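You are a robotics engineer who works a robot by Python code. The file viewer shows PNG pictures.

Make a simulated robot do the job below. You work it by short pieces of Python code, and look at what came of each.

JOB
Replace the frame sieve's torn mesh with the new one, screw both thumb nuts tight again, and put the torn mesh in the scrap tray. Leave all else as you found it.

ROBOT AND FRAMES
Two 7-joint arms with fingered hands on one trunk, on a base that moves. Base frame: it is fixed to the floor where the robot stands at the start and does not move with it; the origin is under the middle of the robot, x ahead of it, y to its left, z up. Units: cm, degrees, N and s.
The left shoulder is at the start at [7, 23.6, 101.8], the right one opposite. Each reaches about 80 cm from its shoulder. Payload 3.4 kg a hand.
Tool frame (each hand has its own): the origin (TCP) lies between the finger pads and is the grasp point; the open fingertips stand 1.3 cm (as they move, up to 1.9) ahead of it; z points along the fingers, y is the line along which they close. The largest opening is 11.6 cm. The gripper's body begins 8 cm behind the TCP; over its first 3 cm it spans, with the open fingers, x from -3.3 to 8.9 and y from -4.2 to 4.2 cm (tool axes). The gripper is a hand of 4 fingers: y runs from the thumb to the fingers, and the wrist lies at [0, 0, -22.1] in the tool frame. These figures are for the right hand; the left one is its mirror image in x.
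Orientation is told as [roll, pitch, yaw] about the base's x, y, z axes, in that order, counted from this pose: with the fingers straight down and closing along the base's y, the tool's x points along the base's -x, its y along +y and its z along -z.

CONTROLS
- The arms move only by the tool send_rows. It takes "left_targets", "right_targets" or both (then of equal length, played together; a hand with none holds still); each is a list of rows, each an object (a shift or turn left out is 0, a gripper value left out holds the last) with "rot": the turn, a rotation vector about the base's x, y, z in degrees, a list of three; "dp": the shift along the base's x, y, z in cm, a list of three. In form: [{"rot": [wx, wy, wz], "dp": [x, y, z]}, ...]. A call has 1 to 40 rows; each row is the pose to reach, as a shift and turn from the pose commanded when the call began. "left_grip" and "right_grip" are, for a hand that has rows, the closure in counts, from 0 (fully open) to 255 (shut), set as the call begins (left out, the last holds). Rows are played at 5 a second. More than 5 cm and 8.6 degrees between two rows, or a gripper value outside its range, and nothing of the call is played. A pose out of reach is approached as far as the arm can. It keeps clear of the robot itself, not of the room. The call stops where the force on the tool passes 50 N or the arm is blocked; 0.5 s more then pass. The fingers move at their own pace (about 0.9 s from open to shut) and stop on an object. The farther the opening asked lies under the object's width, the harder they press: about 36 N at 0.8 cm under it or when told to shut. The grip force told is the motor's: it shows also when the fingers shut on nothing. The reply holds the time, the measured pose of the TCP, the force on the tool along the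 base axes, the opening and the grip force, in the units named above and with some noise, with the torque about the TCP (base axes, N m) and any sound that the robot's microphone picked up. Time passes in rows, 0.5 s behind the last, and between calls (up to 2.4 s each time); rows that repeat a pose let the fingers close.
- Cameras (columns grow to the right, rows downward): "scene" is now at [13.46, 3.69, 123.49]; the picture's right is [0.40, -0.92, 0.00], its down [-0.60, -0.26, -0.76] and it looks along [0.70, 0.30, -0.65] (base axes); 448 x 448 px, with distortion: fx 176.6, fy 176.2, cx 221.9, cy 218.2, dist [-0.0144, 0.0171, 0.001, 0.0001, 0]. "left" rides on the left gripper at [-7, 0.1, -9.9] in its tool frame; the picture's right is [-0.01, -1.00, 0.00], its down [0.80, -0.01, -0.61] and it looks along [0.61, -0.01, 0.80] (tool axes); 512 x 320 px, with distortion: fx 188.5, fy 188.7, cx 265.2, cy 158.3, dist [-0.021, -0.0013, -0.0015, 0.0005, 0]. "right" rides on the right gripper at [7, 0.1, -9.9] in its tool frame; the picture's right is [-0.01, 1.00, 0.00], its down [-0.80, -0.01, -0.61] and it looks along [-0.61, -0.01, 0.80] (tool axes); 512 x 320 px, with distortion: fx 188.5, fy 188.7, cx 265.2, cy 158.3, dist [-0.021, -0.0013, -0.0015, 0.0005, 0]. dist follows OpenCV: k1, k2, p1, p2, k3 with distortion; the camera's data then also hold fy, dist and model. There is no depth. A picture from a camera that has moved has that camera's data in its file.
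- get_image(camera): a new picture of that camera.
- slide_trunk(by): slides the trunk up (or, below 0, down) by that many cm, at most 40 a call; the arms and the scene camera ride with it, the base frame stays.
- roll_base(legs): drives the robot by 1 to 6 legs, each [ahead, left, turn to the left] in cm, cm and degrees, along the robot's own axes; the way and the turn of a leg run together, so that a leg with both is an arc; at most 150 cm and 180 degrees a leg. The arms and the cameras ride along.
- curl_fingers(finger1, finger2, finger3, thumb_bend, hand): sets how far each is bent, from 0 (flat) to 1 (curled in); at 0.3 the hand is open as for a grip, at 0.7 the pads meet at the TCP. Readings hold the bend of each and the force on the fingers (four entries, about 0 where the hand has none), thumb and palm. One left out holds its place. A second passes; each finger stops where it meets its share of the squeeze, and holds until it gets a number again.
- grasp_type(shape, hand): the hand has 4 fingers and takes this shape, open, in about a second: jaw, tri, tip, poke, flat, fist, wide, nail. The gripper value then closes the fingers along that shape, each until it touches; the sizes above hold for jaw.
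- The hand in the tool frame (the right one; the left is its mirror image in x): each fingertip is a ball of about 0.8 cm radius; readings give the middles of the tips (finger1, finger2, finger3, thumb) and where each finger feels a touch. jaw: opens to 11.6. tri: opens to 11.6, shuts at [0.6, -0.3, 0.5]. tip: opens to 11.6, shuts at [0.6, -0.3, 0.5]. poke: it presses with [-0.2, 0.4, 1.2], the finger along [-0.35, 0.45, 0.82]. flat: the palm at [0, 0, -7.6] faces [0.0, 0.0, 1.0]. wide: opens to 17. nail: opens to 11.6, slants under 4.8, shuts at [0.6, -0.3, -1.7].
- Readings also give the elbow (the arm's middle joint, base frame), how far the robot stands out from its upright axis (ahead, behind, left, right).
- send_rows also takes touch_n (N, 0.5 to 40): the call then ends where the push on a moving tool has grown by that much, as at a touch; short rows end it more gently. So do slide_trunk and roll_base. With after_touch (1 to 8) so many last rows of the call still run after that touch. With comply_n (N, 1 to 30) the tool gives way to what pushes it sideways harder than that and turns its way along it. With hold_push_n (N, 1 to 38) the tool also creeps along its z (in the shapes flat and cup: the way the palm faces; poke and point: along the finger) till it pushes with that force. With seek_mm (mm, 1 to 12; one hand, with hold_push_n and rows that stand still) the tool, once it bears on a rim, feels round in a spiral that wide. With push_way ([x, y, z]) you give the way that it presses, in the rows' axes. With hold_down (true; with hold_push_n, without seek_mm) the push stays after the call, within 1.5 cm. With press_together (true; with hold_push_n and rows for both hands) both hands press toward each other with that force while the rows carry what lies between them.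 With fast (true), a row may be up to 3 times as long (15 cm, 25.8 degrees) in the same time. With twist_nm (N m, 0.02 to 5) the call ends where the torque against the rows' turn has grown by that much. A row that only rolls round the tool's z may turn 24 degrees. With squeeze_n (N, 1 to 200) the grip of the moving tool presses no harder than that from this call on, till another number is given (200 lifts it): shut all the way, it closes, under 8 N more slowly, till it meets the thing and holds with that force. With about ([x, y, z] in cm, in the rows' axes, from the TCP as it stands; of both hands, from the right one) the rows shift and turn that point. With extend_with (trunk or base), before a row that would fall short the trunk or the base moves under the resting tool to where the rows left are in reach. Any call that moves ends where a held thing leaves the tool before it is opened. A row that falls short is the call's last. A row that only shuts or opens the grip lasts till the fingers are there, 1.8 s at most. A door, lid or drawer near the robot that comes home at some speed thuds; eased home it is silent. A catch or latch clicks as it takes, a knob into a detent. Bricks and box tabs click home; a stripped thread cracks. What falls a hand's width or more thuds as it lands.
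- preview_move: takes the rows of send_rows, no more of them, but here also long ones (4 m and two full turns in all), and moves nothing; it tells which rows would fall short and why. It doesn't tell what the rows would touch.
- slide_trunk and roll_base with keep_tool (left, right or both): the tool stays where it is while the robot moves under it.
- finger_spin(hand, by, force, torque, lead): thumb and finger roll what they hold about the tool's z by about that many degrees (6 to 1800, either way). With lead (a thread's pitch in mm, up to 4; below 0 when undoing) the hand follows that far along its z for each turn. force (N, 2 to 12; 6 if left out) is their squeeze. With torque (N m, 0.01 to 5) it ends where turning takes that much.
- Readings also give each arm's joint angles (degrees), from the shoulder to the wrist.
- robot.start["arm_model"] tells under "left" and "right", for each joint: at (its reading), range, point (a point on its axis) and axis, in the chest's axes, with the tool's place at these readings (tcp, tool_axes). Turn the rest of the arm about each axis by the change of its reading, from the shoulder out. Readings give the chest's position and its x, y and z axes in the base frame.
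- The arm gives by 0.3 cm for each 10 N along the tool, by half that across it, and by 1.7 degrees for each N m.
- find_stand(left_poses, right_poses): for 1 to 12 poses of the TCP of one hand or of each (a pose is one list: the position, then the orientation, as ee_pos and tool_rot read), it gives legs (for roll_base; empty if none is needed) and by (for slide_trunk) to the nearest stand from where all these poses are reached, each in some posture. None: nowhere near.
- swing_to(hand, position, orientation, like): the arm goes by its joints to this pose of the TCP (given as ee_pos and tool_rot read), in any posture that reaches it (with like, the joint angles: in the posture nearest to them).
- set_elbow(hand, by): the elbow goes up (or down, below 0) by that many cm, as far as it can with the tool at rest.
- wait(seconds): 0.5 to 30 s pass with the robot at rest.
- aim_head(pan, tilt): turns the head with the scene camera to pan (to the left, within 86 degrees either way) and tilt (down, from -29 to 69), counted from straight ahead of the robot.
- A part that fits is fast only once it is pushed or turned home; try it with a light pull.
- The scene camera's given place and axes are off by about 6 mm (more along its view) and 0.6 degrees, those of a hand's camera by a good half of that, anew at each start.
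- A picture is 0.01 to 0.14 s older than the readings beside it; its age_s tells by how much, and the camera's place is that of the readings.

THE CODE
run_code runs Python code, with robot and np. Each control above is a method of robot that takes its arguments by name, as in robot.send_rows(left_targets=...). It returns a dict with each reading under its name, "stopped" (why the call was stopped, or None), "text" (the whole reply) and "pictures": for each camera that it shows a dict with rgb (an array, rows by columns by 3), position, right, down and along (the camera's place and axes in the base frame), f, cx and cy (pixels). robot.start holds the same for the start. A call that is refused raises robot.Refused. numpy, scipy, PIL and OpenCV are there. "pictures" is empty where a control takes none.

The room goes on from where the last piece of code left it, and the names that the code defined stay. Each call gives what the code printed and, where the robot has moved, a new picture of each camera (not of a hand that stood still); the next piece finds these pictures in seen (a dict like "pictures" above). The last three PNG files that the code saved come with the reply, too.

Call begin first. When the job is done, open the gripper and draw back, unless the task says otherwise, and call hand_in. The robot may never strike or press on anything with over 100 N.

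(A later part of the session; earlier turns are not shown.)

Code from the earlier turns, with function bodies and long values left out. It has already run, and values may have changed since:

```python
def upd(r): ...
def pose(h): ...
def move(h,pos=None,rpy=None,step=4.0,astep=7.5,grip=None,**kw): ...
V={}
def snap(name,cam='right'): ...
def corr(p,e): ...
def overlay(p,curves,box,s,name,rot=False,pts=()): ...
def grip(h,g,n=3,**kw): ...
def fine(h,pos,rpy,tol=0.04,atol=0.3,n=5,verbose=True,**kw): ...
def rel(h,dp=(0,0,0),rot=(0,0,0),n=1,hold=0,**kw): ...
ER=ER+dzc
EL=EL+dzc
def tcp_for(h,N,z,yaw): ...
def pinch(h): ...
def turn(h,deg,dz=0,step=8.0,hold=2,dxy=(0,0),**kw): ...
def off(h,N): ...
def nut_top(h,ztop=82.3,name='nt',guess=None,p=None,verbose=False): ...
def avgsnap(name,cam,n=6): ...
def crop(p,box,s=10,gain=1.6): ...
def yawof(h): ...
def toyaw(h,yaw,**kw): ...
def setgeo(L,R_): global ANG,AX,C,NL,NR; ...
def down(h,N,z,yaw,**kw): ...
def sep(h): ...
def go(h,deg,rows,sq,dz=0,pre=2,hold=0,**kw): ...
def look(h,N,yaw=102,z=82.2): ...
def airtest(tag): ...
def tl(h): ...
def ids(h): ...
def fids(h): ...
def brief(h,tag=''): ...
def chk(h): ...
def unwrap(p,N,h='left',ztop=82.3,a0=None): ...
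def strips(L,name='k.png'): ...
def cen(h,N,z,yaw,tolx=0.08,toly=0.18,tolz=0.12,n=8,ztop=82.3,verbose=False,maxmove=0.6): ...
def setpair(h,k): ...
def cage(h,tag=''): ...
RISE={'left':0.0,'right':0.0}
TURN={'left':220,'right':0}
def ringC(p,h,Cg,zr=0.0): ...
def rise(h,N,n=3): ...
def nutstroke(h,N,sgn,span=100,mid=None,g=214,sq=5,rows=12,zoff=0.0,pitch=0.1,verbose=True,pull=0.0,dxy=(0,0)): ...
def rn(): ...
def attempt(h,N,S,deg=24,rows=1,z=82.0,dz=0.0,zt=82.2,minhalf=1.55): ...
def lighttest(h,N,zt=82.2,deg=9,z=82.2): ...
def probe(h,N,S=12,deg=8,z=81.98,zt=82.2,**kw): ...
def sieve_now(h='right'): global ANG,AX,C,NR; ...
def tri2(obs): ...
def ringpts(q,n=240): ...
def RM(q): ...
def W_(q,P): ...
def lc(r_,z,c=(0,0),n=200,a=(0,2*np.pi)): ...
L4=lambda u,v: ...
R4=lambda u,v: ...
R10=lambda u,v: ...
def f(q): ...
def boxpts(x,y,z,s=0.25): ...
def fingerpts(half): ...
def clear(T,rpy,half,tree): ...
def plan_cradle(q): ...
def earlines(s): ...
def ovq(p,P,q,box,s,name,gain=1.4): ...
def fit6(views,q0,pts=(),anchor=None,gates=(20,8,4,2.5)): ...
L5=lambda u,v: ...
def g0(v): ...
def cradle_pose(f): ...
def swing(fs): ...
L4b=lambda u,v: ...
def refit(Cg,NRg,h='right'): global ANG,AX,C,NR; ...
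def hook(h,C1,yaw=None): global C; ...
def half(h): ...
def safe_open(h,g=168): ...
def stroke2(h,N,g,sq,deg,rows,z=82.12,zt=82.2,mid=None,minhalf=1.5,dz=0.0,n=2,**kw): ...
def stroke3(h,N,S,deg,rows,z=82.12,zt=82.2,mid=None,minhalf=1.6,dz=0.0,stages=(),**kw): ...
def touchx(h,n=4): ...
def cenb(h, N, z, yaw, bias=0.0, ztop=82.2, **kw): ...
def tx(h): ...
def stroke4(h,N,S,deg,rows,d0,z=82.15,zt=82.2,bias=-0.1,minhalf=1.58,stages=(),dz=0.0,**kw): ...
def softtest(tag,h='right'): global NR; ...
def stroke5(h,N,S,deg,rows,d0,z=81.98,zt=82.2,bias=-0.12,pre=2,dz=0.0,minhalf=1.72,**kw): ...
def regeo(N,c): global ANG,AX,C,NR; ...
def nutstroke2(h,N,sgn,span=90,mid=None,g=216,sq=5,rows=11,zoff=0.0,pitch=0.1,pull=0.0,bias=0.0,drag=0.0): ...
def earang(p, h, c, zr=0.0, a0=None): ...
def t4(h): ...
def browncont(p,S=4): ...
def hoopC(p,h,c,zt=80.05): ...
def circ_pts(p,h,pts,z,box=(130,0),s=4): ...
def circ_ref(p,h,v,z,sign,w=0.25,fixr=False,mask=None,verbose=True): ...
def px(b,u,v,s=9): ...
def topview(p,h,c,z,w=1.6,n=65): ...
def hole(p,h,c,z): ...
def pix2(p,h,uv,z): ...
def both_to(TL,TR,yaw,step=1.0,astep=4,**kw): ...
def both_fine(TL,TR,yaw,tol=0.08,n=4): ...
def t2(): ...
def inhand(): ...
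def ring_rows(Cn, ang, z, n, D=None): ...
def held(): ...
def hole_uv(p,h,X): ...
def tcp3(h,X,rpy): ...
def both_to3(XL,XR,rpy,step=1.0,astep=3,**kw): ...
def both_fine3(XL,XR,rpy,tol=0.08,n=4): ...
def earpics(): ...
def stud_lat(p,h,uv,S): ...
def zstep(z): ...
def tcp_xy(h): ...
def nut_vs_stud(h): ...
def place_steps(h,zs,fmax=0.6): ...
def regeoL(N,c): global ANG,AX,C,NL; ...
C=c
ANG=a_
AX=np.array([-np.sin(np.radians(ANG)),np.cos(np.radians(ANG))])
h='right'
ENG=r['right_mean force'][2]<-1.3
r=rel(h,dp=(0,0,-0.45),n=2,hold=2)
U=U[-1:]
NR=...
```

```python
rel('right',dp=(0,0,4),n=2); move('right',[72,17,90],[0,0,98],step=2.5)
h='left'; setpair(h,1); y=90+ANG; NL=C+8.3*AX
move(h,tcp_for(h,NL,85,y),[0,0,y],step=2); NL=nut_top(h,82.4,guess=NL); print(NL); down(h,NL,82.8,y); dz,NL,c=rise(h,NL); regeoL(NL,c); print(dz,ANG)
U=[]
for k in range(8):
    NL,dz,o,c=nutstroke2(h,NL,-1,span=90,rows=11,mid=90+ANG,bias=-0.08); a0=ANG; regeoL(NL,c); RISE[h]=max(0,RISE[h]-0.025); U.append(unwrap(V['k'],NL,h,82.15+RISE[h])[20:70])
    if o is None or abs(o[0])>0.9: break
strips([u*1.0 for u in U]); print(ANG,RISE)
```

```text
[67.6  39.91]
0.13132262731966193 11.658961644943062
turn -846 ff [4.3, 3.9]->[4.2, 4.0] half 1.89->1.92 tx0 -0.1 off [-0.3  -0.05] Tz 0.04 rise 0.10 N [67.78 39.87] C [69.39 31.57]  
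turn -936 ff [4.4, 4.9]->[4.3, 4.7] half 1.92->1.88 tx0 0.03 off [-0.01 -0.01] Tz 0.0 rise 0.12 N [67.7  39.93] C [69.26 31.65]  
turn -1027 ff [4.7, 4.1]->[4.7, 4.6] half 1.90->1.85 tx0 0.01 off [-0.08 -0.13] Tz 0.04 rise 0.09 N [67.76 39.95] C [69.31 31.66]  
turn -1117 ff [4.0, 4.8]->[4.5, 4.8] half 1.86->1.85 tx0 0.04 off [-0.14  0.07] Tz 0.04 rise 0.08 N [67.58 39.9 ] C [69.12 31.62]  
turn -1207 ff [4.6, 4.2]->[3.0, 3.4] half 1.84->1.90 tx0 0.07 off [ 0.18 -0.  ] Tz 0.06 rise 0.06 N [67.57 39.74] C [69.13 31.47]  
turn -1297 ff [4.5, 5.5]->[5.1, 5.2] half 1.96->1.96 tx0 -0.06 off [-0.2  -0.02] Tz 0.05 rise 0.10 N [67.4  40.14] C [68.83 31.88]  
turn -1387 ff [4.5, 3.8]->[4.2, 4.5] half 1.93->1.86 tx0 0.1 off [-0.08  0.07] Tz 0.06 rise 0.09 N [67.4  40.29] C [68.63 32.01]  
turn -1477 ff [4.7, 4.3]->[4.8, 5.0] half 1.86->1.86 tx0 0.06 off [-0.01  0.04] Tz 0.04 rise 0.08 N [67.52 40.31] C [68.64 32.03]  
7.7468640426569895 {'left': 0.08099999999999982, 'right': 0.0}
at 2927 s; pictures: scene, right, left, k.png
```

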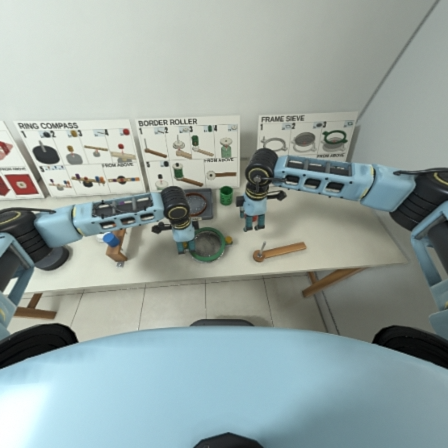

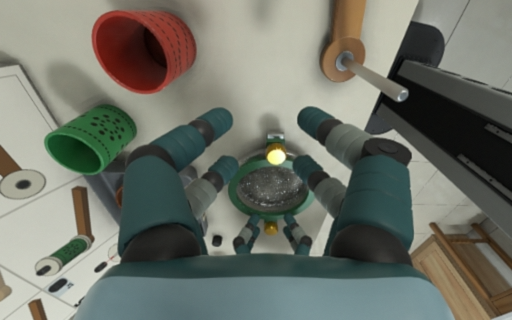

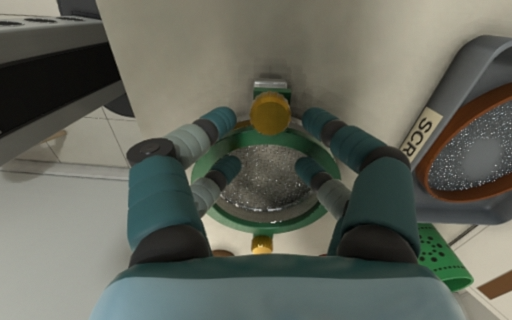

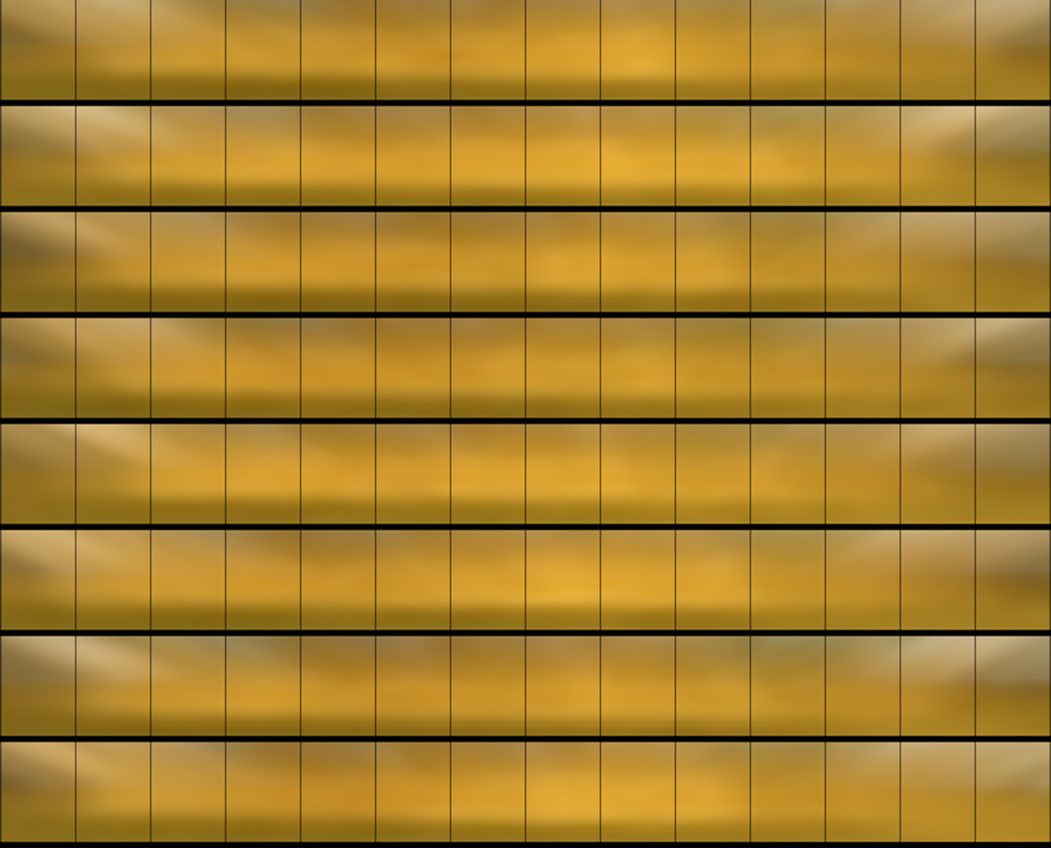

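```python
from scipy.ndimage import gaussian_filter1d
def ribphase(u,rows=(5,32)):
    s=np.log(u[rows[0]:rows[1],:,:2].mean((0,2))+5); s=s-gaussian_filter1d(s,45); a=np.arange(len(s))*0.2-70; w=np.exp(-(a/40)**4)
    z=(s*w*np.exp(-2j*np.pi*a/20)).sum()/w.sum(); return round(float(-np.angle(z)/2/np.pi*20%20),1),round(float(abs(z)*100),2)
print([ribphase(u) for u in U])
for k in range(4):
    NL,dz,o,c=nutstroke2(h,NL,-1,span=90,rows=11,mid=90+ANG,bias=-0.08); a0=ANG; regeoL(NL,c); RISE[h]=max(0,RISE[h]-0.025); U.append(unwrap(avgsnap('k',h,6),NL,h,82.15+RISE[h])[20:70]); print(ribphase(U[-1]),round(ANG,1))
    if o is None or abs(o[0])>0.8 or abs(ANG-a0)>4: break
```

```text
[(14.7, 0.43), (9.4, 0.51), (3.3, 0.46), (16.7, 0.58), (10.4, 0.65), (5.0, 0.65), (6.9, 0.67), (2.7, 0.51)]
turn -1567 ff [4.3, 4.2]->[5.0, 5.0] half 1.88->1.95 tx0 -0.02 off [ 0.02 -0.06] Tz 0.1 rise 0.06 N [67.43 40.23] C [68.54 31.94]  
(0.7, 0.61) 7.6
turn -1657 ff [3.9, 3.6]->[1.1, 0.7] half 1.85->1.49 tx0 -0.14 off None Tz 0.0 rise 0.20 N [68.44 41.36] C [69.12 33.11]  
(14.9, 0.51) 4.7
at 2946 s; pictures: scene
```

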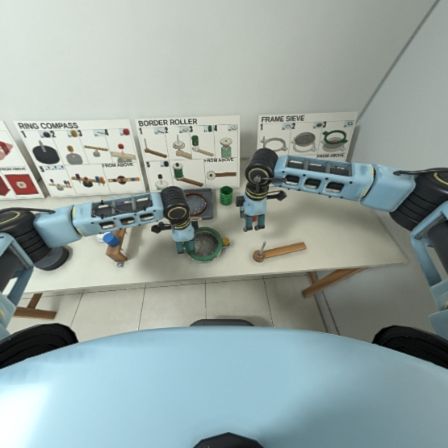

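```python
rel('left',dp=(0,0,3),n=2); move('right',[73,10,94],[0,0,96],step=3)
pl=avgsnap('l1','left',3); C=ringC(pl,'left',C); print(C)
hook('left',[67.9,29.9]); setpair('left',2); setpair('right',2)
move('left',[67.3,40,86],[0,0,96],step=2.5)
def refit2(h):
    # ring centre and both nuts from one hand camera; the near nut sets the axis
    global C,AX,ANG,NL,NR
    p=avgsnap('rf',h,4); c=np.array(C,float)
    for i in range(3): c=ringC(p,h,c)
    s=1 if h=='left' else -1; best=None
    for da in (0,5,-5,10,-10,15,-15):
        a=np.radians(ANG+da); n_=nut_top(h,82.15,p=p,guess=c+s*8.3*np.array([-np.sin(a),np.cos(a)]))
        if n_ is not None: n_=nut_top(h,82.15,p=p,guess=n_)
        if n_ is not None and abs(np.linalg.norm(n_-c)-8.3)<0.45: best=n_; break
    assert best is not None
    C=c; AX=s*(best-c)/np.linalg.norm(best-c); ANG=np.degrees(np.arctan2(-AX[0],AX[1])); NL=best if s==1 else C+8.345*AX; NR=best if s==-1 else C-8.345*AX
    print('sieve',h,C,best,round(ANG,1),round(np.linalg.norm(best-c),2)); return p
p=refit2('left'); overlay(corr(p,EL),[np.c_[C+lc(6.93,0)[:,:2],np.full(200,80.75)],np.c_[NL+lc(1.2,0)[:,:2],np.full(200,82.15)]],(185,70,345,250),4,'a.png')
y=90+ANG; move('right',[70,19,92],[0,0,y],step=3); move('right',tcp_for('right',NR,85,y),[0,0,y],step=2)
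p=refit2('right'); overlay(corr(p,ER),[np.c_[C+lc(6.93,0)[:,:2],np.full(200,80.75)],np.c_[NR+lc(1.2,0)[:,:2],np.full(200,82.15)]],(185,70,345,250),4,'b.png')
```

```text
[68.73 33.15]
yaw 75.65300903698761 pair 2
None [-0.5, -0.5, 1.1]
sieve left [67.75 30.07] [67.61 38.33] 1.0 8.26
Traceback (most recent call last):
  File "code283", line 21, in <module>
    p=refit2('right'); overlay(corr(p,ER),[np.c_[C+lc(6.93,0)[:,:2],np.full(200,80.75)],np.c_[NR+lc(1.2,0)[:,:2],np.full(200,82.15)]],(185,70,345,250),4,'b.png')
  File "code283", line 16, in refit2
    assert best is not None
           ^^^^^^^^^^^^^^^^
AssertionError
at 2964 s; pictures: scene, right, left, a.png
```

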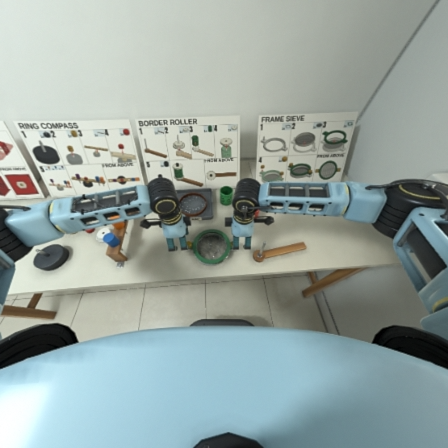

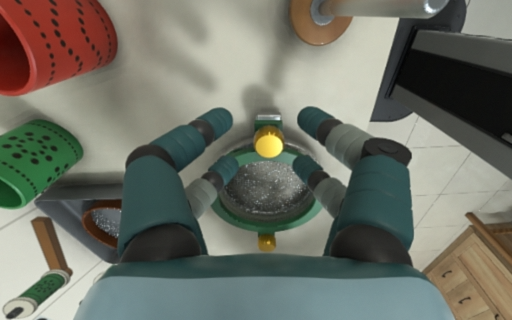

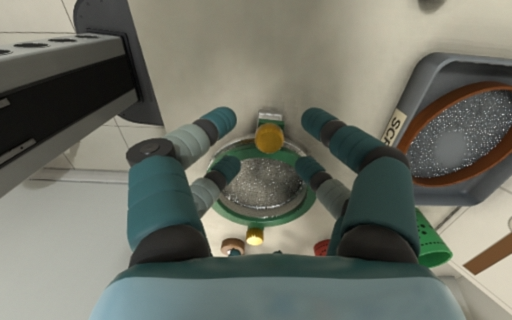

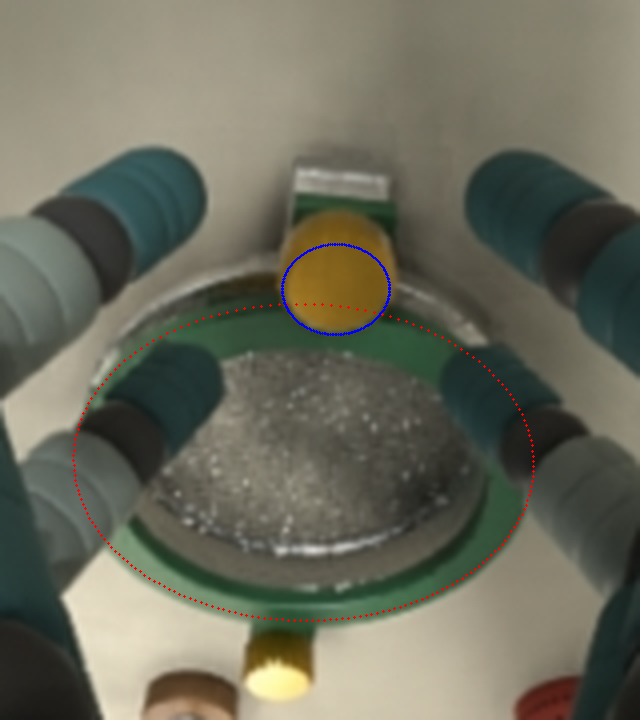

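```python
p=V['rf']; c=ringC(p,'right',C); c=ringC(p,'right',c); print(c,NR)
for g_ in (NR,NR+[-0.4,0.2],NR+[0,0.5]):
    n_=nut_top('right',82.15,p=p,guess=g_); print(n_, None if n_ is None else np.linalg.norm(n_-c))
n_=pix2(p,'right',(268.5,145),82.15); print(n_,np.linalg.norm(n_-c),pose('right')[0])
overlay(corr(p,ER),[np.c_[c+lc(6.93,0)[:,:2],np.full(200,80.75)],np.c_[n_+lc(1.1,0)[:,:2],np.full(200,82.15)]],(195,90,335,255),5,'b.png')
```

```text
[67.76 29.49] [67.89 21.73]
[67.73 21.73] 7.7641001221625165
[67.73 21.73] 7.7641001221576635
[67.73 21.73] 7.764100122168696
[67.71 21.62] 7.8713705111879575 [67.96 20.07 84.95]
at 2964 s; pictures: b.png
```

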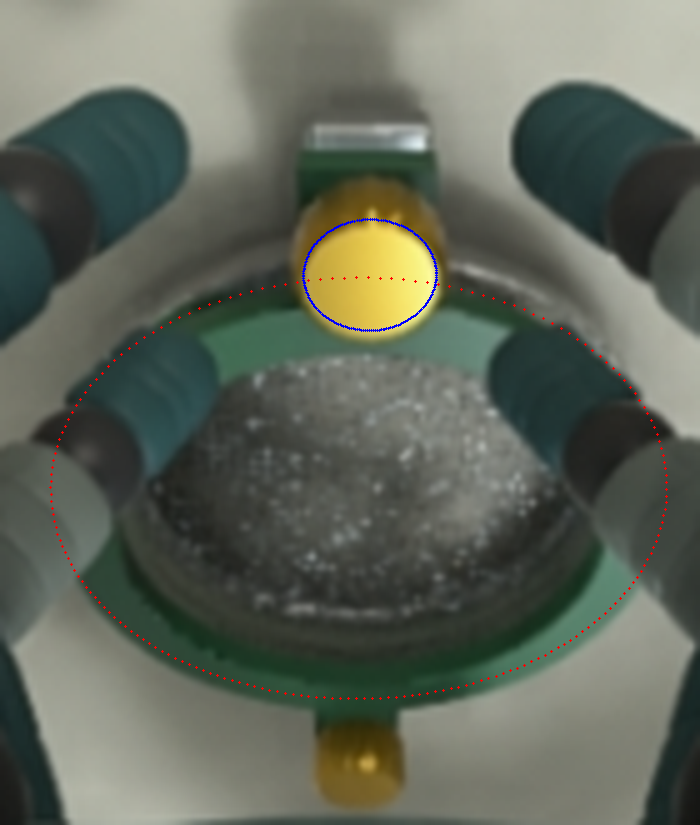

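```python
def nuts2():
    global NL,NR
    a=nut_top('left',82.15,guess=NL); b=nut_top('right',82.15,guess=NR)
    if a is None or np.linalg.norm(a-NL)>1.5: print('L not found',a); a=NL
    if b is None or np.linalg.norm(b-NR)>1.5: print('R not found',b); b=NR
    setgeo(a,b); NL=a; NR=b; print('  nuts',a,b,round(np.linalg.norm(a-b),2))
def fence(h,rr=7.6):
    s=1 if h=='left' else -1; N=NL if s==1 else NR; y=90+ANG; setpair(h,2); P_=N-s*(8.345-rr)*AX
    grip(h,168,n=1,squeeze_n=5)
    if pose(h)[0][2]>81.5: move(h,tcp_for(h,P_,max(82.6,min(84,pose(h)[0][2])),y),[0,0,y],step=1.5); N=nut_top(h,82.15,guess=N); P_=N-s*(8.345-rr)*AX; down(h,P_,80.9,y)
    fine(h,tcp_for(h,P_,80.8,y),[0,0,y],tol=0.1,atol=0.7,n=3,verbose=False); grip(h,201,n=2,squeeze_n=5); brief(h,'fence'); print('   ',tx(h))
PH={'left':[],'right':[]}
def phase(h,N):
    p=avgsnap('k',h,8); u=unwrap(p,N,h,82.15)[20:70]; ph=ribphase(u); PH[h].append(ph); U.append(u); return ph
def tighten(h,S,deg,rows,d0=None,z=82.05,bias=-0.1,pre=2,minhalf=1.68,**kw):
    global NL,NR
    N=NL if h=='left' else NR; zt=82.15; mid=90+ANG; y0=mid+(deg/2 if d0 is None else d0); toyaw(h,y0); N=cenb(h,N,z,y0,bias,zt)
    grip(h,222,n=2,squeeze_n=min(S,12)); brief(h,'g222'); n_=nut_top(h,zt,guess=N); o=off(h,n_) if n_ is not None else [9,9]; print('    off',o,tx(h))
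    if half(h)>minhalf and abs(o[0]-bias)<0.25:
        r=go(h,-deg,rows,S,pre=pre,**kw); brief(h,'    turned'); V['t']=snap('t',h); print('   ',tx(h),'turned',round(yawof(h)-y0,1),[l for l in r['text'].splitlines() if 'sound' in l or 'heard' in l or 'micro' in l])
    else: print('    NO STROKE')
    if half(h)<1.15: grip(h,255,n=1,squeeze_n=6); raise RuntimeError('tips off the nut')
    grip(h,168,n=1,squeeze_n=8); rel(h,dp=(0,0,0.15),n=1); toyaw(h,mid); N=cen(h,N,82.2,mid,ztop=zt,maxmove=0.9)
    if h=='left': NL=N
    else: NR=N
    nuts2(); print('  phase',phase(h,NL if h=='left' else NR))
NR=np.array([67.73,21.73]); nuts2(); fence('right')
h='left'; y=90+ANG; move(h,tcp_for(h,NL,84,y),[0,0,y],step=1.5); down(h,NL,82.35,y); NL=cen(h,NL,82.2,y,ztop=82.15); nuts2(); U=[]; print(phase(h,NL),phase(h,NL))
tighten(h,12,30,4)
```

```text
C [67.67 30.04] ANG 0.4637133057271123
  nuts [67.6  38.36] [67.73 21.73] 16.64
fence w 2.46 motor 0.0 ff [0.0, 0.0, 0.0, 0.0] half 2.01 tz [0.51 0.39] other 2.07 Ft [-0.2  0.3  0.2] Tz -0.01 z 80.78 yaw 90.2 
    None
C [67.7  30.31] ANG 0.036604057940974974
  nuts [67.69 38.42] [67.7  22.21] 16.22
(18.9, 0.83) (18.9, 0.87)
g222 w 1.46 motor 0.0 ff [0.1, 0.1, 10.2, 10.1] half 1.62 tz [0.46 0.42] other 0.48 Ft [0.2 0.3 0.3] Tz -0.01 z 82.07 yaw 105.2 
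    off [-0.22 -0.06] [[-0.06, -0.29, -0.07], [-0.16, 0.35, -0.06]]
    NO STROKE
C [67.61 30.41] ANG 0.08377885970911976
  nuts [67.6  38.54] [67.62 22.28] 16.27
  phase (17.5, 0.92)
at 2987 s; pictures: scene, right, left
```

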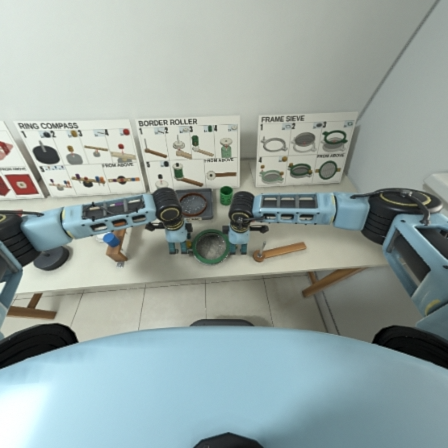

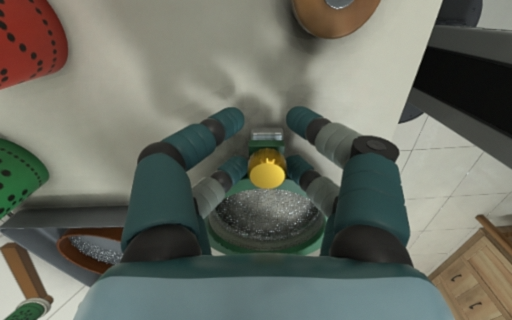

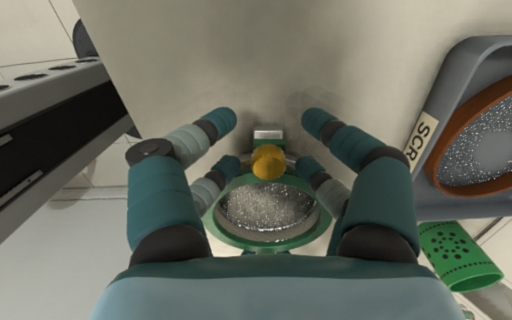

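```python
tighten('left',12,30,4,bias=0.0,minhalf=1.52)
tighten('left',12,30,4,bias=0.0,minhalf=1.52)
brief('right','fence')
```

```text
g222 w 1.81 motor 12.3 ff [0.0, 0.1, 10.1, 9.7] half 1.81 tz [0.51 0.35] other 0.65 Ft [ 0.5 -0.1  1.2] Tz 0.02 z 82.06 yaw 105.5 
    off [-0.1  -0.14] [[-0.21, -0.53, 0.02], [-0.07, 0.49, 0.03]]
    turned w 0.0 motor 2.1 ff [0.1, 0.1, 0.0, 0.0] half 0.76 tz [0.48 0.47] other 0.82 Ft [-0.3 -0.3 -1.9] Tz -0.02 z 82.05 yaw 75.3 
    None turned -29.8 []
Traceback (most recent call last):
  File "code286", line 2, in <module>
    tighten('left',12,30,4,bias=0.0,minhalf=1.52)
    ~~~~~~~^^^^^^^^^^^^^^^^^^^^^^^^^^^^^^^^^^^^^^
  File "code285", line 23, in tighten
    if half(h)<1.15: grip(h,255,n=1,squeeze_n=6); raise RuntimeError('tips off the nut')
                                                  ^^^^^^^^^^^^^^^^^^^^^^^^^^^^^^^^^^^^^^
RuntimeError: tips off the nut
at 3001 s; pictures: scene, left
```

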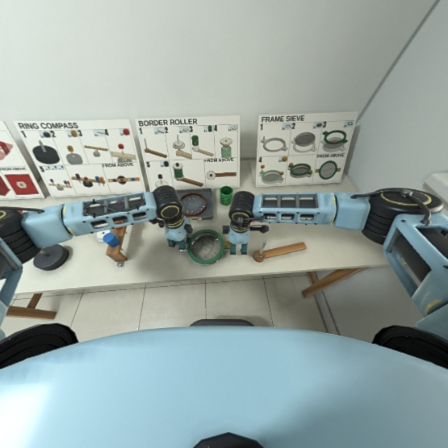

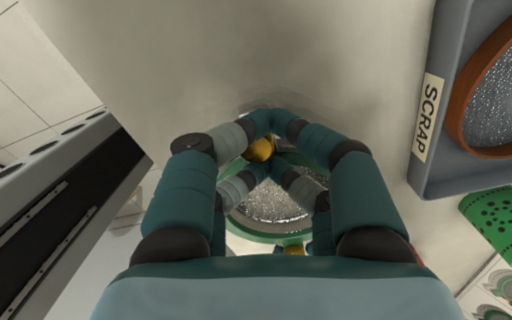

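```python
h='left'; print(t4(h))
r=rel(h,dp=(0,-1.7,0.1),n=5,touch_n=5); print(t4(h)); brief('right','fence')
grip(h,168,n=2,squeeze_n=6); rel(h,dp=(0,0,1.8),n=2); y=90+ANG
move(h,tcp_for(h,NL,84,y),[0,0,y],step=1.5); nuts2()
crop(avgsnap('k',h,2),(205,100,325,240),s=4,gain=1.4).save('a.png'); crop(avgsnap('k','right',2),(205,110,325,250),s=4,gain=1.4).save('b.png'); print(pinch('right'))
```

```text
w 0.0 m 6.7 ff [0.0, 0.1, 0.0, 0.1] tips y [ 0.29  0.47 -0.44 -0.51] z [0.4  0.45 0.42 0.45] touch None F [0.14, -0.43, 1.05] z 82.05
w 0.0 m 5.8 ff [0.1, 0.1, 0.0, 0.0] tips y [ 0.29  0.5  -0.48 -0.6 ] z [0.4  0.44 0.47 0.47] touch None F [0.1, -0.1, -0.6] z 82.16
fence w 2.49 motor 0.1 ff [0.1, 0.0, 0.0, 0.0] half 2.09 tz [0.51 0.37] other 2.07 Ft [-0.5 -0.1  0.7] Tz -0.04 z 80.76 yaw 90.1 
L not found None
R not found [67.54 23.78]
C [67.61 30.41] ANG 0.08377885970911976
  nuts [67.6  38.54] [67.62 22.28] 16.27
[67.78 22.73 80.32]
at 3006 s; pictures: scene, left, a.png, b.png
```

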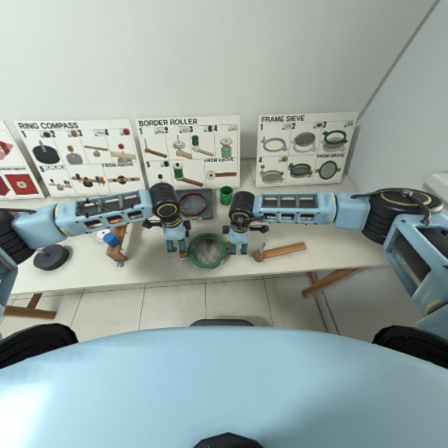

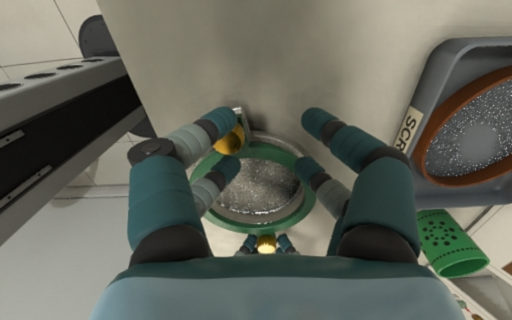

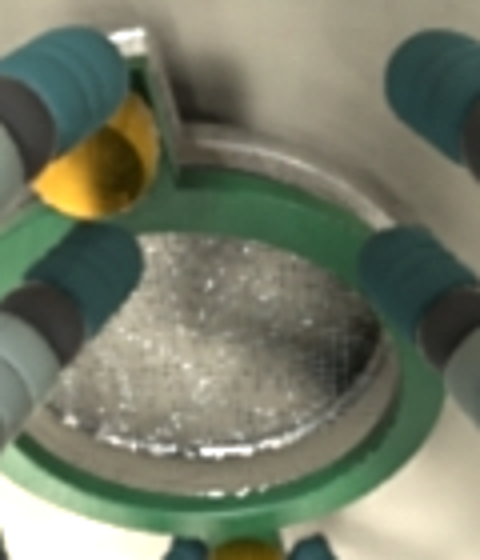

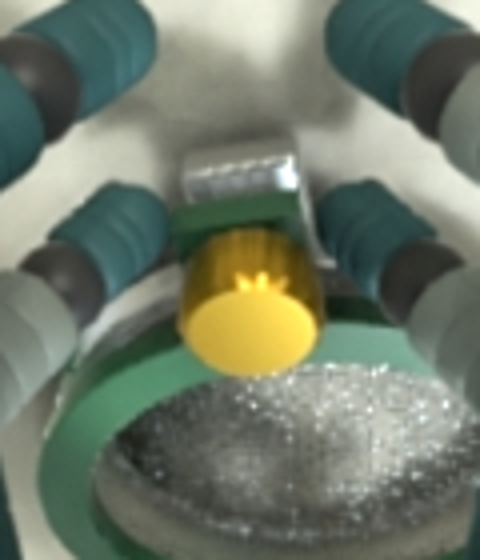

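```python
pl=avgsnap('L','left',4); pr=avgsnap('R','right',4); ps=avgsnap('S','scene',4)
print(pose('left')[0],pose('right')[0])
```

```text
[67.54 40.51 83.92] [67.78 20.83 80.76]
at 3006 s; pictures: none, as the robot has not moved
```

```python
crop(pl,(0,0,512,320),2,1.3).save('l.png'); crop(pr,(0,0,512,320),2,1.3).save('r.png'); crop(ps,(0,0,448,448),2,1.2).save('s.png')
g=pix2(pl,'left',(229,140),82.15); print(g)
g=np.array(g).ravel()[:2]
a=nut_top('left',82.15,guess=g,p=pl,verbose=True); print(a)
b=nut_top('right',82.15,guess=(67.54,23.78),p=pr,verbose=True); print(b)
```

```text
[64.63 40.15]
72 0.0426554509788627
[64.32 39.93]
96 0.012504909545039244
[67.54 23.78]
at 3006 s; pictures: l.png, r.png, s.png
```

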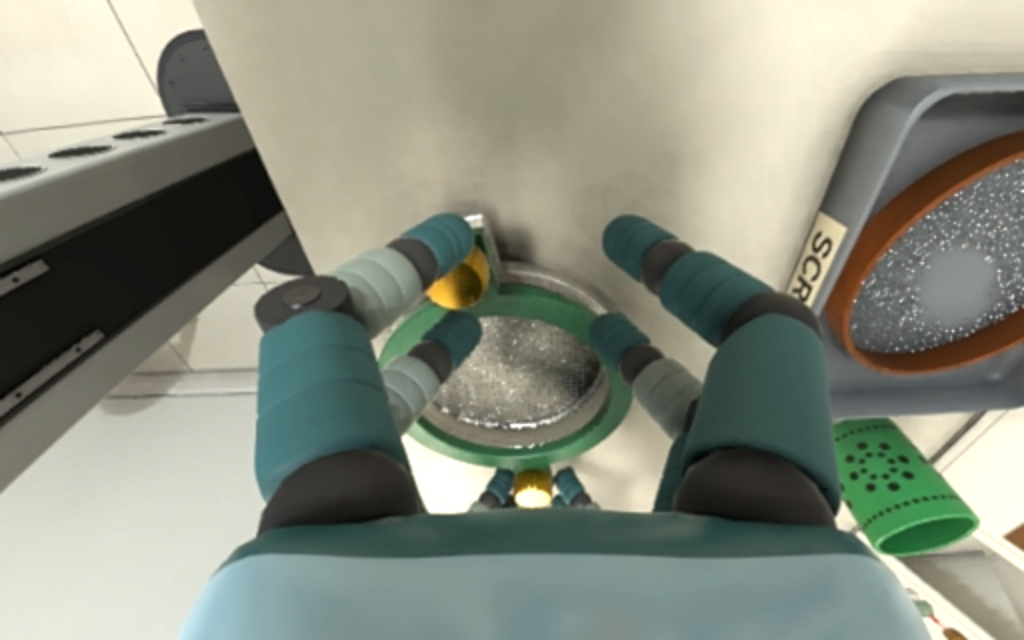

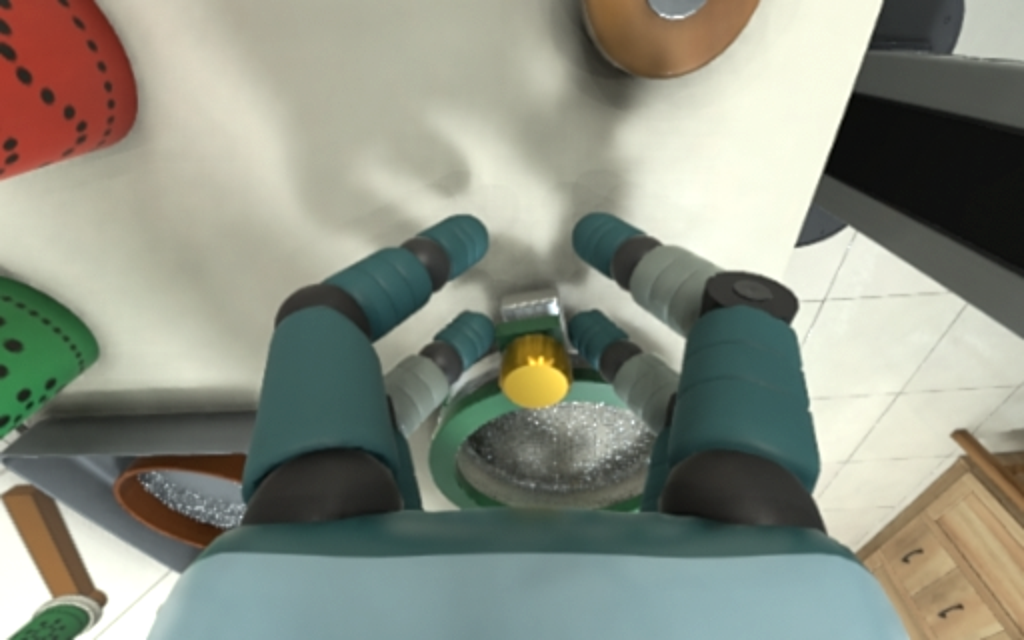

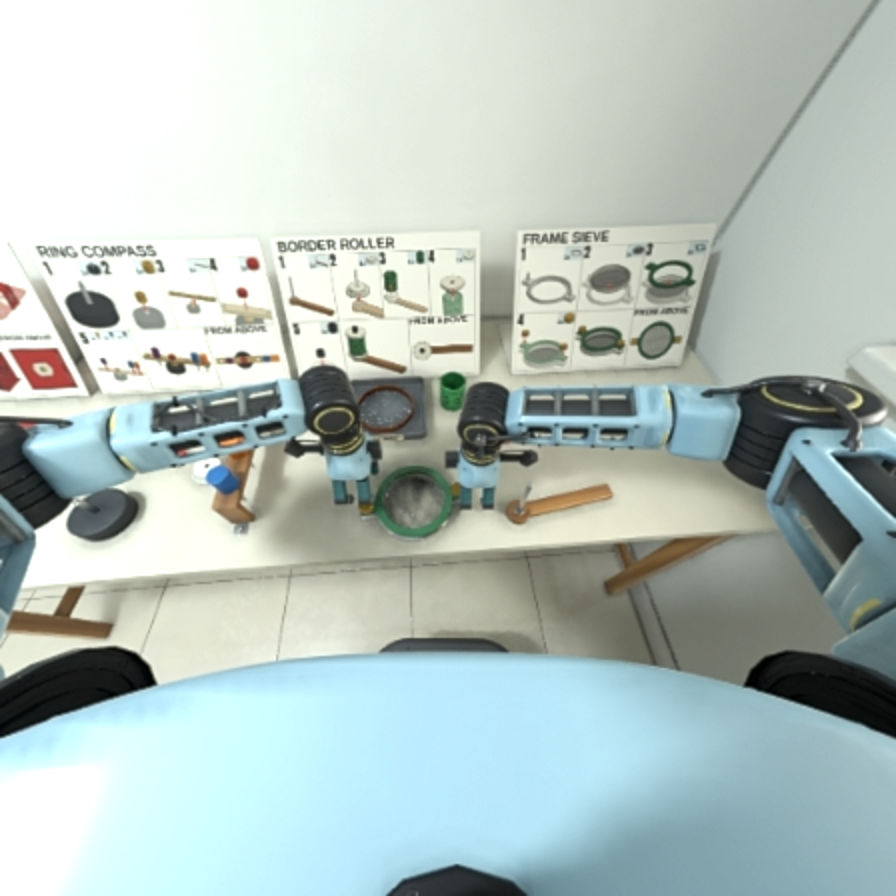

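```python
import linecache,re
ks=[k for k in linecache.cache if re.match(r'code\d+',k)]
ks.sort(key=lambda k:int(re.findall(r'\d+',k)[0]))
print(len(ks),ks[-1])
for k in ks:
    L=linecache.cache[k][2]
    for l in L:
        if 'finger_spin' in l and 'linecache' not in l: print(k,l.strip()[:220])
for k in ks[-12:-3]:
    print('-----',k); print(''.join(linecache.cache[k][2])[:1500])
```

```text
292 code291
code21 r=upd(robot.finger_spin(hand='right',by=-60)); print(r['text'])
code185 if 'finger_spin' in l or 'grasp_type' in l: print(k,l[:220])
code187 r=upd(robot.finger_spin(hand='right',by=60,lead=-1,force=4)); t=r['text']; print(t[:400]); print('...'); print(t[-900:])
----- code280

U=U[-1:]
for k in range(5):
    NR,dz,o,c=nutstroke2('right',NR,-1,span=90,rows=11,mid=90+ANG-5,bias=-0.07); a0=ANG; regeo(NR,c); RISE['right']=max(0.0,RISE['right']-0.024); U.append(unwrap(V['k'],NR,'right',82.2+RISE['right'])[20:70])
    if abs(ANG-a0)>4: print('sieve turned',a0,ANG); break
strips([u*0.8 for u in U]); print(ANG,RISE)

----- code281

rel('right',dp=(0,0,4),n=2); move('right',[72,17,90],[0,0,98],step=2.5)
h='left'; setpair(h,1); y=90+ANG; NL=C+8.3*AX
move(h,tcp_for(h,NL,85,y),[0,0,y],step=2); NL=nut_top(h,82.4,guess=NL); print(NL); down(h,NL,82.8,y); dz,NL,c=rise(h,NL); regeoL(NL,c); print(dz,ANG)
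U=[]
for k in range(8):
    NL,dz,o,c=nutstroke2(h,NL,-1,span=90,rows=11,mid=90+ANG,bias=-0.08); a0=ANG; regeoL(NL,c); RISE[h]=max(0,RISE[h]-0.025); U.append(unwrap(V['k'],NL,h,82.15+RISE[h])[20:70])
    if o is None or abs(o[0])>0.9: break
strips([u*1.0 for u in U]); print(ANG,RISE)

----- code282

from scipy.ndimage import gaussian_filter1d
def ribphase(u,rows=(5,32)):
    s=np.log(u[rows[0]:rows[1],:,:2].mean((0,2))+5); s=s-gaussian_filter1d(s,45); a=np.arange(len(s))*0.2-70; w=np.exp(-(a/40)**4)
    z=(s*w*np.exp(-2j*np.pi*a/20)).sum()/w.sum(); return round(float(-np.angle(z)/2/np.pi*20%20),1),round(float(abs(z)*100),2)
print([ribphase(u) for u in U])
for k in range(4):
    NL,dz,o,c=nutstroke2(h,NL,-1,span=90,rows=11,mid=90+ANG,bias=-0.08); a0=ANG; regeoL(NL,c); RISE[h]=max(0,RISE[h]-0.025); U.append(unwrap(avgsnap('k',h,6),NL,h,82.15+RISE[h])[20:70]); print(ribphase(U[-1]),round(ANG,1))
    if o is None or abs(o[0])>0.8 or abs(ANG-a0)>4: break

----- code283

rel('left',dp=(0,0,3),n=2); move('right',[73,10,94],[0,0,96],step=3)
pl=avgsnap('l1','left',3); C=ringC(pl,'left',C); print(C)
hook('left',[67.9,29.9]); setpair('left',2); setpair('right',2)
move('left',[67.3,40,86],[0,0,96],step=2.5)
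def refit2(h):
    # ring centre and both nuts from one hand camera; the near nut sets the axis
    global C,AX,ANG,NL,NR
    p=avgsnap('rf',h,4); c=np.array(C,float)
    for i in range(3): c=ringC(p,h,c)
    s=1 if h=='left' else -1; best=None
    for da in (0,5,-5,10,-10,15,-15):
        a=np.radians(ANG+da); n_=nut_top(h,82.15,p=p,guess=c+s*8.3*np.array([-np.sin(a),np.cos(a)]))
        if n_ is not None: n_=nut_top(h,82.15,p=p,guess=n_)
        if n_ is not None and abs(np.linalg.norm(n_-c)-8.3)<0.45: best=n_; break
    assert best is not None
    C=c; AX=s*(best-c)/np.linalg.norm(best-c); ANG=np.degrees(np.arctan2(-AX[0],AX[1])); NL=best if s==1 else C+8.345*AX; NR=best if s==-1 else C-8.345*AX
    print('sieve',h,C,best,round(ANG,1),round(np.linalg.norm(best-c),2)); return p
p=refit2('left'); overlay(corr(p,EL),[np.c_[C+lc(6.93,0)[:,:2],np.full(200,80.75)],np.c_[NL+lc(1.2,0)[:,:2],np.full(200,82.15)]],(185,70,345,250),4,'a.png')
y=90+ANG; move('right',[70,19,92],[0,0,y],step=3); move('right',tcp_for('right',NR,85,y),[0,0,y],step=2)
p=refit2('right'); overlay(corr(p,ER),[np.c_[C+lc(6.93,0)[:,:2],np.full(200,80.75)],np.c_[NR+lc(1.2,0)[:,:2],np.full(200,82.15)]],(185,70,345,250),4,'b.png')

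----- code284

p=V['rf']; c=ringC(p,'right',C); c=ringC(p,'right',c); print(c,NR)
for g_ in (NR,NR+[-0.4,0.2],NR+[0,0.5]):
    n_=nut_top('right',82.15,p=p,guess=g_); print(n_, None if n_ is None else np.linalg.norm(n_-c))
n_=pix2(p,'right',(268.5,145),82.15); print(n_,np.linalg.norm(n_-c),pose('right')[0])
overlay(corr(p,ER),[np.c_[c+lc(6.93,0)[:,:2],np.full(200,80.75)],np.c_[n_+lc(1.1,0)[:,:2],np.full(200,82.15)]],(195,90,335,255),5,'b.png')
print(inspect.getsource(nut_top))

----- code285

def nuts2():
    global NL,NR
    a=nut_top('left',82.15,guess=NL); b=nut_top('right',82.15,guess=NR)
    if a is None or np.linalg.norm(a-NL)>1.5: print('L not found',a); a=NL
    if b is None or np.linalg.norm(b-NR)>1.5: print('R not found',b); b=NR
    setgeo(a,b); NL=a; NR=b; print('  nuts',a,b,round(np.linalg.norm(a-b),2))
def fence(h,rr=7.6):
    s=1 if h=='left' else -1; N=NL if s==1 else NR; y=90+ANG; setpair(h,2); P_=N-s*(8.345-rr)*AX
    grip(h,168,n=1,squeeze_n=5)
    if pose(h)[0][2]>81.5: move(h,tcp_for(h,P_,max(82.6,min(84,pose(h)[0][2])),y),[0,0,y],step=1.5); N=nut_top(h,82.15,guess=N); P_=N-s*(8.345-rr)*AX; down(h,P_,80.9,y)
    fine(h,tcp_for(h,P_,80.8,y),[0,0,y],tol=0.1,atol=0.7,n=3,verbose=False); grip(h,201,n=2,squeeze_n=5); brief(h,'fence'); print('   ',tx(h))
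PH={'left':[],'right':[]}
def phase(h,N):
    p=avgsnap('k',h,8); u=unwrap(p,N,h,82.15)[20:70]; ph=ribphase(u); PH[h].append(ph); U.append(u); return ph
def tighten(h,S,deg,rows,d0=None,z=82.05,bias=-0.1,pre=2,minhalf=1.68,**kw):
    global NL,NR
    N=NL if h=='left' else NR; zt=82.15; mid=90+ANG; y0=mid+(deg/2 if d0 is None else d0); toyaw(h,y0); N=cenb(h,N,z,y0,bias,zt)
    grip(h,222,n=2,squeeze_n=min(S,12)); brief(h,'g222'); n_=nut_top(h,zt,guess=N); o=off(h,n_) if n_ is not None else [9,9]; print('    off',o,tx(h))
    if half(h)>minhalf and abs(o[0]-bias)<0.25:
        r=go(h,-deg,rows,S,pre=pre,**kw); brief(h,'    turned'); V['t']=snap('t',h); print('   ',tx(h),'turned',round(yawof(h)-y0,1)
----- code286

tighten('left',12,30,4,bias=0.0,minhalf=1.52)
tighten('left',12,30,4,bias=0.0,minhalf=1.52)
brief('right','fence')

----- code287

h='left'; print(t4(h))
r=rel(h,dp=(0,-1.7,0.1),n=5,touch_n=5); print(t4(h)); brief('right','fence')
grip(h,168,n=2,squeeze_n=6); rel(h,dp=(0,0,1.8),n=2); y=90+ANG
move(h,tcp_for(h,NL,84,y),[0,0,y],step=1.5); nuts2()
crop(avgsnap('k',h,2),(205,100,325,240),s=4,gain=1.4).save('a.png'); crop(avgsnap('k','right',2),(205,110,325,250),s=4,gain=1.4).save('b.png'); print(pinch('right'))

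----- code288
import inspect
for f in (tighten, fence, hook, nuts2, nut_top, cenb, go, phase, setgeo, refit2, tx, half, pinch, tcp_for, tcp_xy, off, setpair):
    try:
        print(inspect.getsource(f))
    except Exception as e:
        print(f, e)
at 3006 s; pictures: none, as the robot has not moved
```

```python
setgeo(a,b); NL=a; NR=b; y=90+ANG
grip('right',168,n=2,squeeze_n=5); rel('right',dp=(0,0,3.2),n=3)
move('left',tcp_for('left',NL,84,y),[0,0,y],step=1.5)
move('right',tcp_for('right',NR,84,y),[0,0,y],step=1.5)
nuts2(); y=90+ANG
fence('right'); nuts2()
crop(avgsnap('k','left',2),(205,100,325,240),s=4,gain=1.4).save('a.png'); crop(avgsnap('k','right',2),(205,110,325,250),s=4,gain=1.4).save('b.png'); print(pinch('right'),pinch('left'))
```

```text
C [65.93 31.86] ANG 11.270153324893254
C [65.97 31.8 ] ANG 11.492560310499268
  nuts [64.34 39.85] [67.61 23.75] 16.43
fence w 2.37 motor 0.0 ff [0.1, 0.0, 0.1, 0.1] half 2.00 tz [0.38 0.34] other 1.92 Ft [-0.2  0.5 -0.3] Tz 0.01 z 80.80 yaw 101.7 
    None
C [65.95 31.74] ANG 11.318846968566717
  nuts [64.33 39.83] [67.57 23.65] 16.5
[67.57 24.31 80.43] [64.25 39.89 83.66]
at 3014 s; pictures: scene, right, left, a.png, b.png
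```

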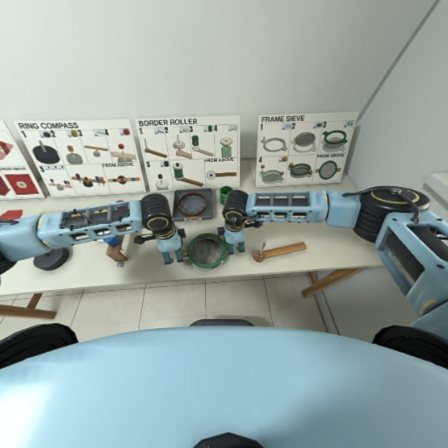

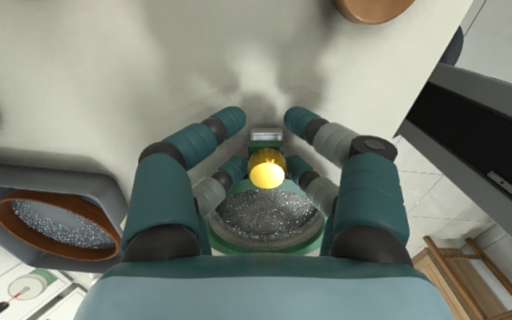

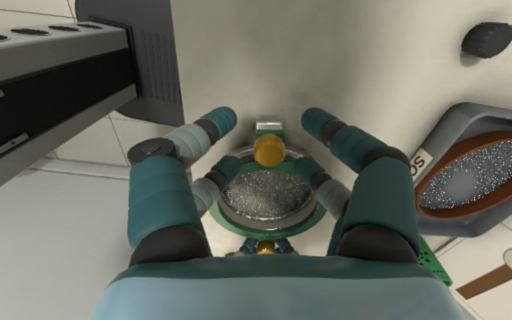

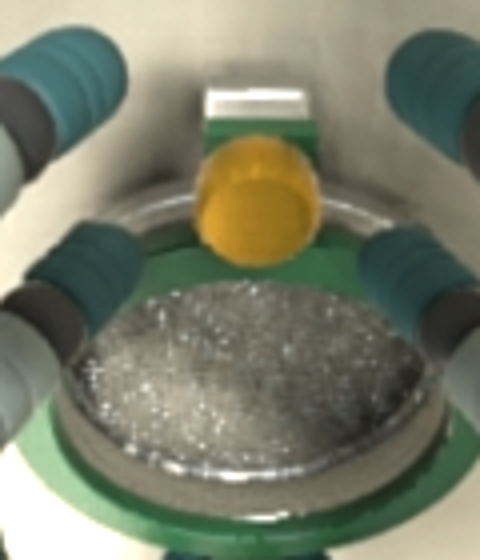

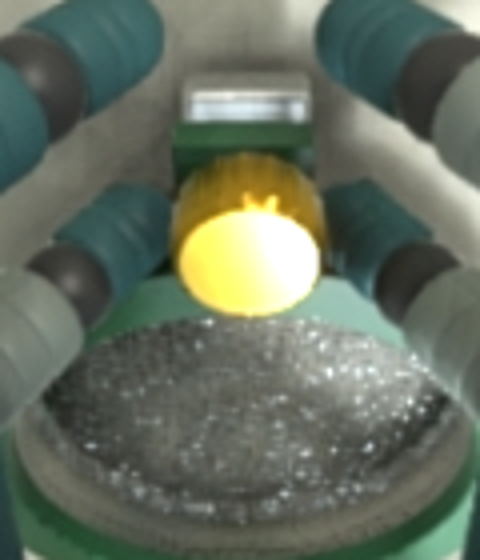

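```python
h='left'; y=90+ANG
down(h,NL,82.3,y); NL=cen(h,NL,82.2,y,ztop=82.15,maxmove=0.9); nuts2(); U=[]; print(phase(h,NL),phase(h,NL),ANG)
NL=cenb(h,NL,82.05,y,0.27,82.15)
grip(h,222,n=3,squeeze_n=8); brief(h,'g222'); n_=nut_top(h,82.15,guess=NL); print(off(h,n_),tx(h))
r=upd(robot.wait(seconds=0.5)); brief(h,'wait'); n_=nut_top(h,82.15,guess=NL); print(off(h,n_),tx(h))
crop(avgsnap('k','left',2),(215,120,315,220),s=6,gain=1.4).save('a.png')
grip(h,168,n=1,squeeze_n=8)
```

```text
C [66.   31.72] ANG 11.058083354984342
  nuts [64.42 39.8 ] [67.58 23.64] 16.47
(2.2, 1.54) (2.0, 1.54) 11.058083354984342
g222 w 1.5 motor 0.0 ff [0.1, 0.0, 0.2, 0.2] half 1.69 tz [0.5  0.42] other 1.44 Ft [-6.9  0.4 -2.2] Tz -0.08 z 82.04 yaw 101.1 
[1.25 0.06] None
wait w 1.51 motor 0.0 ff [0.0, 0.1, 0.1, 0.1] half 1.68 tz [0.48 0.42] other 1.44 Ft [-5.9  0.4 -1.8] Tz -0.03 z 82.07 yaw 101.2 
[1.15 0.07] None
at 3020 s; pictures: scene, left, a.png
```

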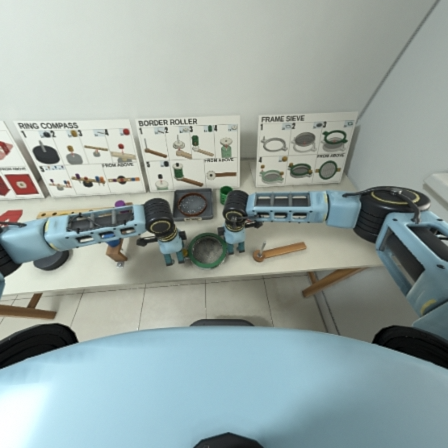

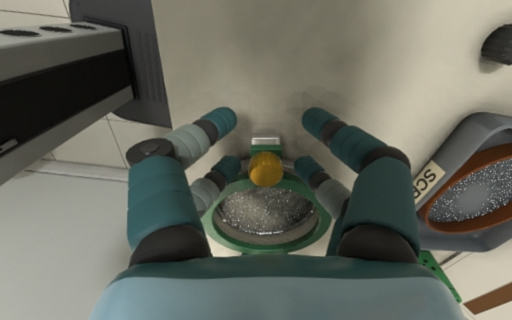

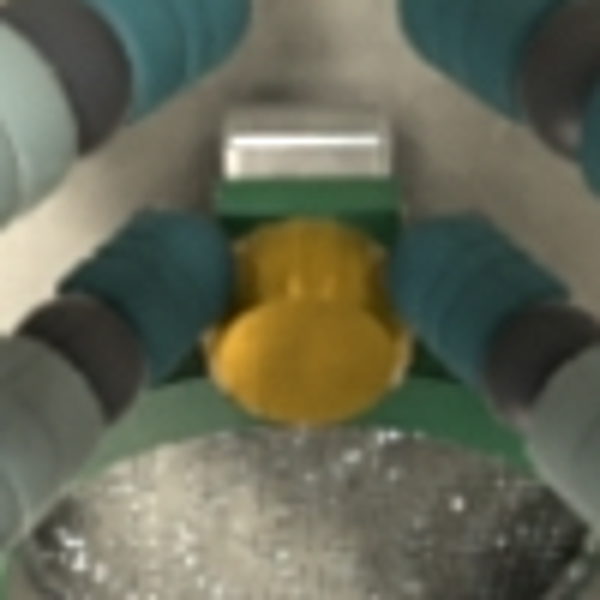

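```python
h='left'
def touchavg(h,n=6):
    a,b=ids(h); T=[];F=[];FF=[]
    for i in range(n):
        r=robot.get_image(camera=h); tp=np.array(r[h+'_fingertips']); t=r.get(h+'_touch'); F.append(np.r_[r[h+'_ft_force'],r[h+'_wrist_torque']]); ff=r[h+'_finger forces']; FF.append([ff[i] for i in (1,2)])
        if t: T.append([ (np.array(t[i])-tp[i]) if t[i] is not None else np.full(3,np.nan) for i in (a,b)])
    R=pose(h)[1]; F=np.mean(F,0)
    return (np.nanmean(T,0).round(2).tolist() if T else None),(R.T@F[:3]).round(1),np.mean(FF,0).round(1)
nuts2(); y=90+ANG
for bias in (-0.1,0.1):
    NL=cenb(h,NL,82.05,y,bias,82.15); o0=off(h,nut_top(h,82.15,guess=NL))
    grip(h,207,n=3,squeeze_n=8); brief(h,'g207'); n_=nut_top(h,82.15,guess=NL); print(bias,o0,'->',off(h,n_),touchavg(h),off(h,nut_top(h,82.15,guess=NL)))
    grip(h,168,n=1,squeeze_n=8); nuts2()
```

```text
C [66.14 31.42] ANG 11.802572660402761
  nuts [64.48 39.37] [67.8  23.47] 16.24
g207 w 2.35 motor 0.0 ff [0.1, 0.0, 0.0, 0.0] half 1.98 tz [0.36 0.53] other 1.90 Ft [-0.2  1.  -2.3] Tz 0.02 z 82.01 yaw 101.4 
Traceback (most recent call last):
  File "code295", line 12, in <module>
    grip(h,207,n=3,squeeze_n=8); brief(h,'g207'); n_=nut_top(h,82.15,guess=NL); print(bias,o0,'->',off(h,n_),touchavg(h),off(h,nut_top(h,82.15,guess=NL)))
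                                                                                                             ~~~~~~~~^^^
  File "code295", line 5, in touchavg
    r=robot.get_image(camera=h); tp=np.array(r[h+'_fingertips']); t=r.get(h+'_touch'); F.append(np.r_[r[h+'_ft_force'],r[h+'_wrist_torque']]); ff=r[h+'_finger forces']; FF.append([ff[i] for i in (1,2)])
                                             ~^^^^^^^^^^^^^^^^^
KeyError: 'left_fingertips'
at 3024 s; pictures: scene, left
```

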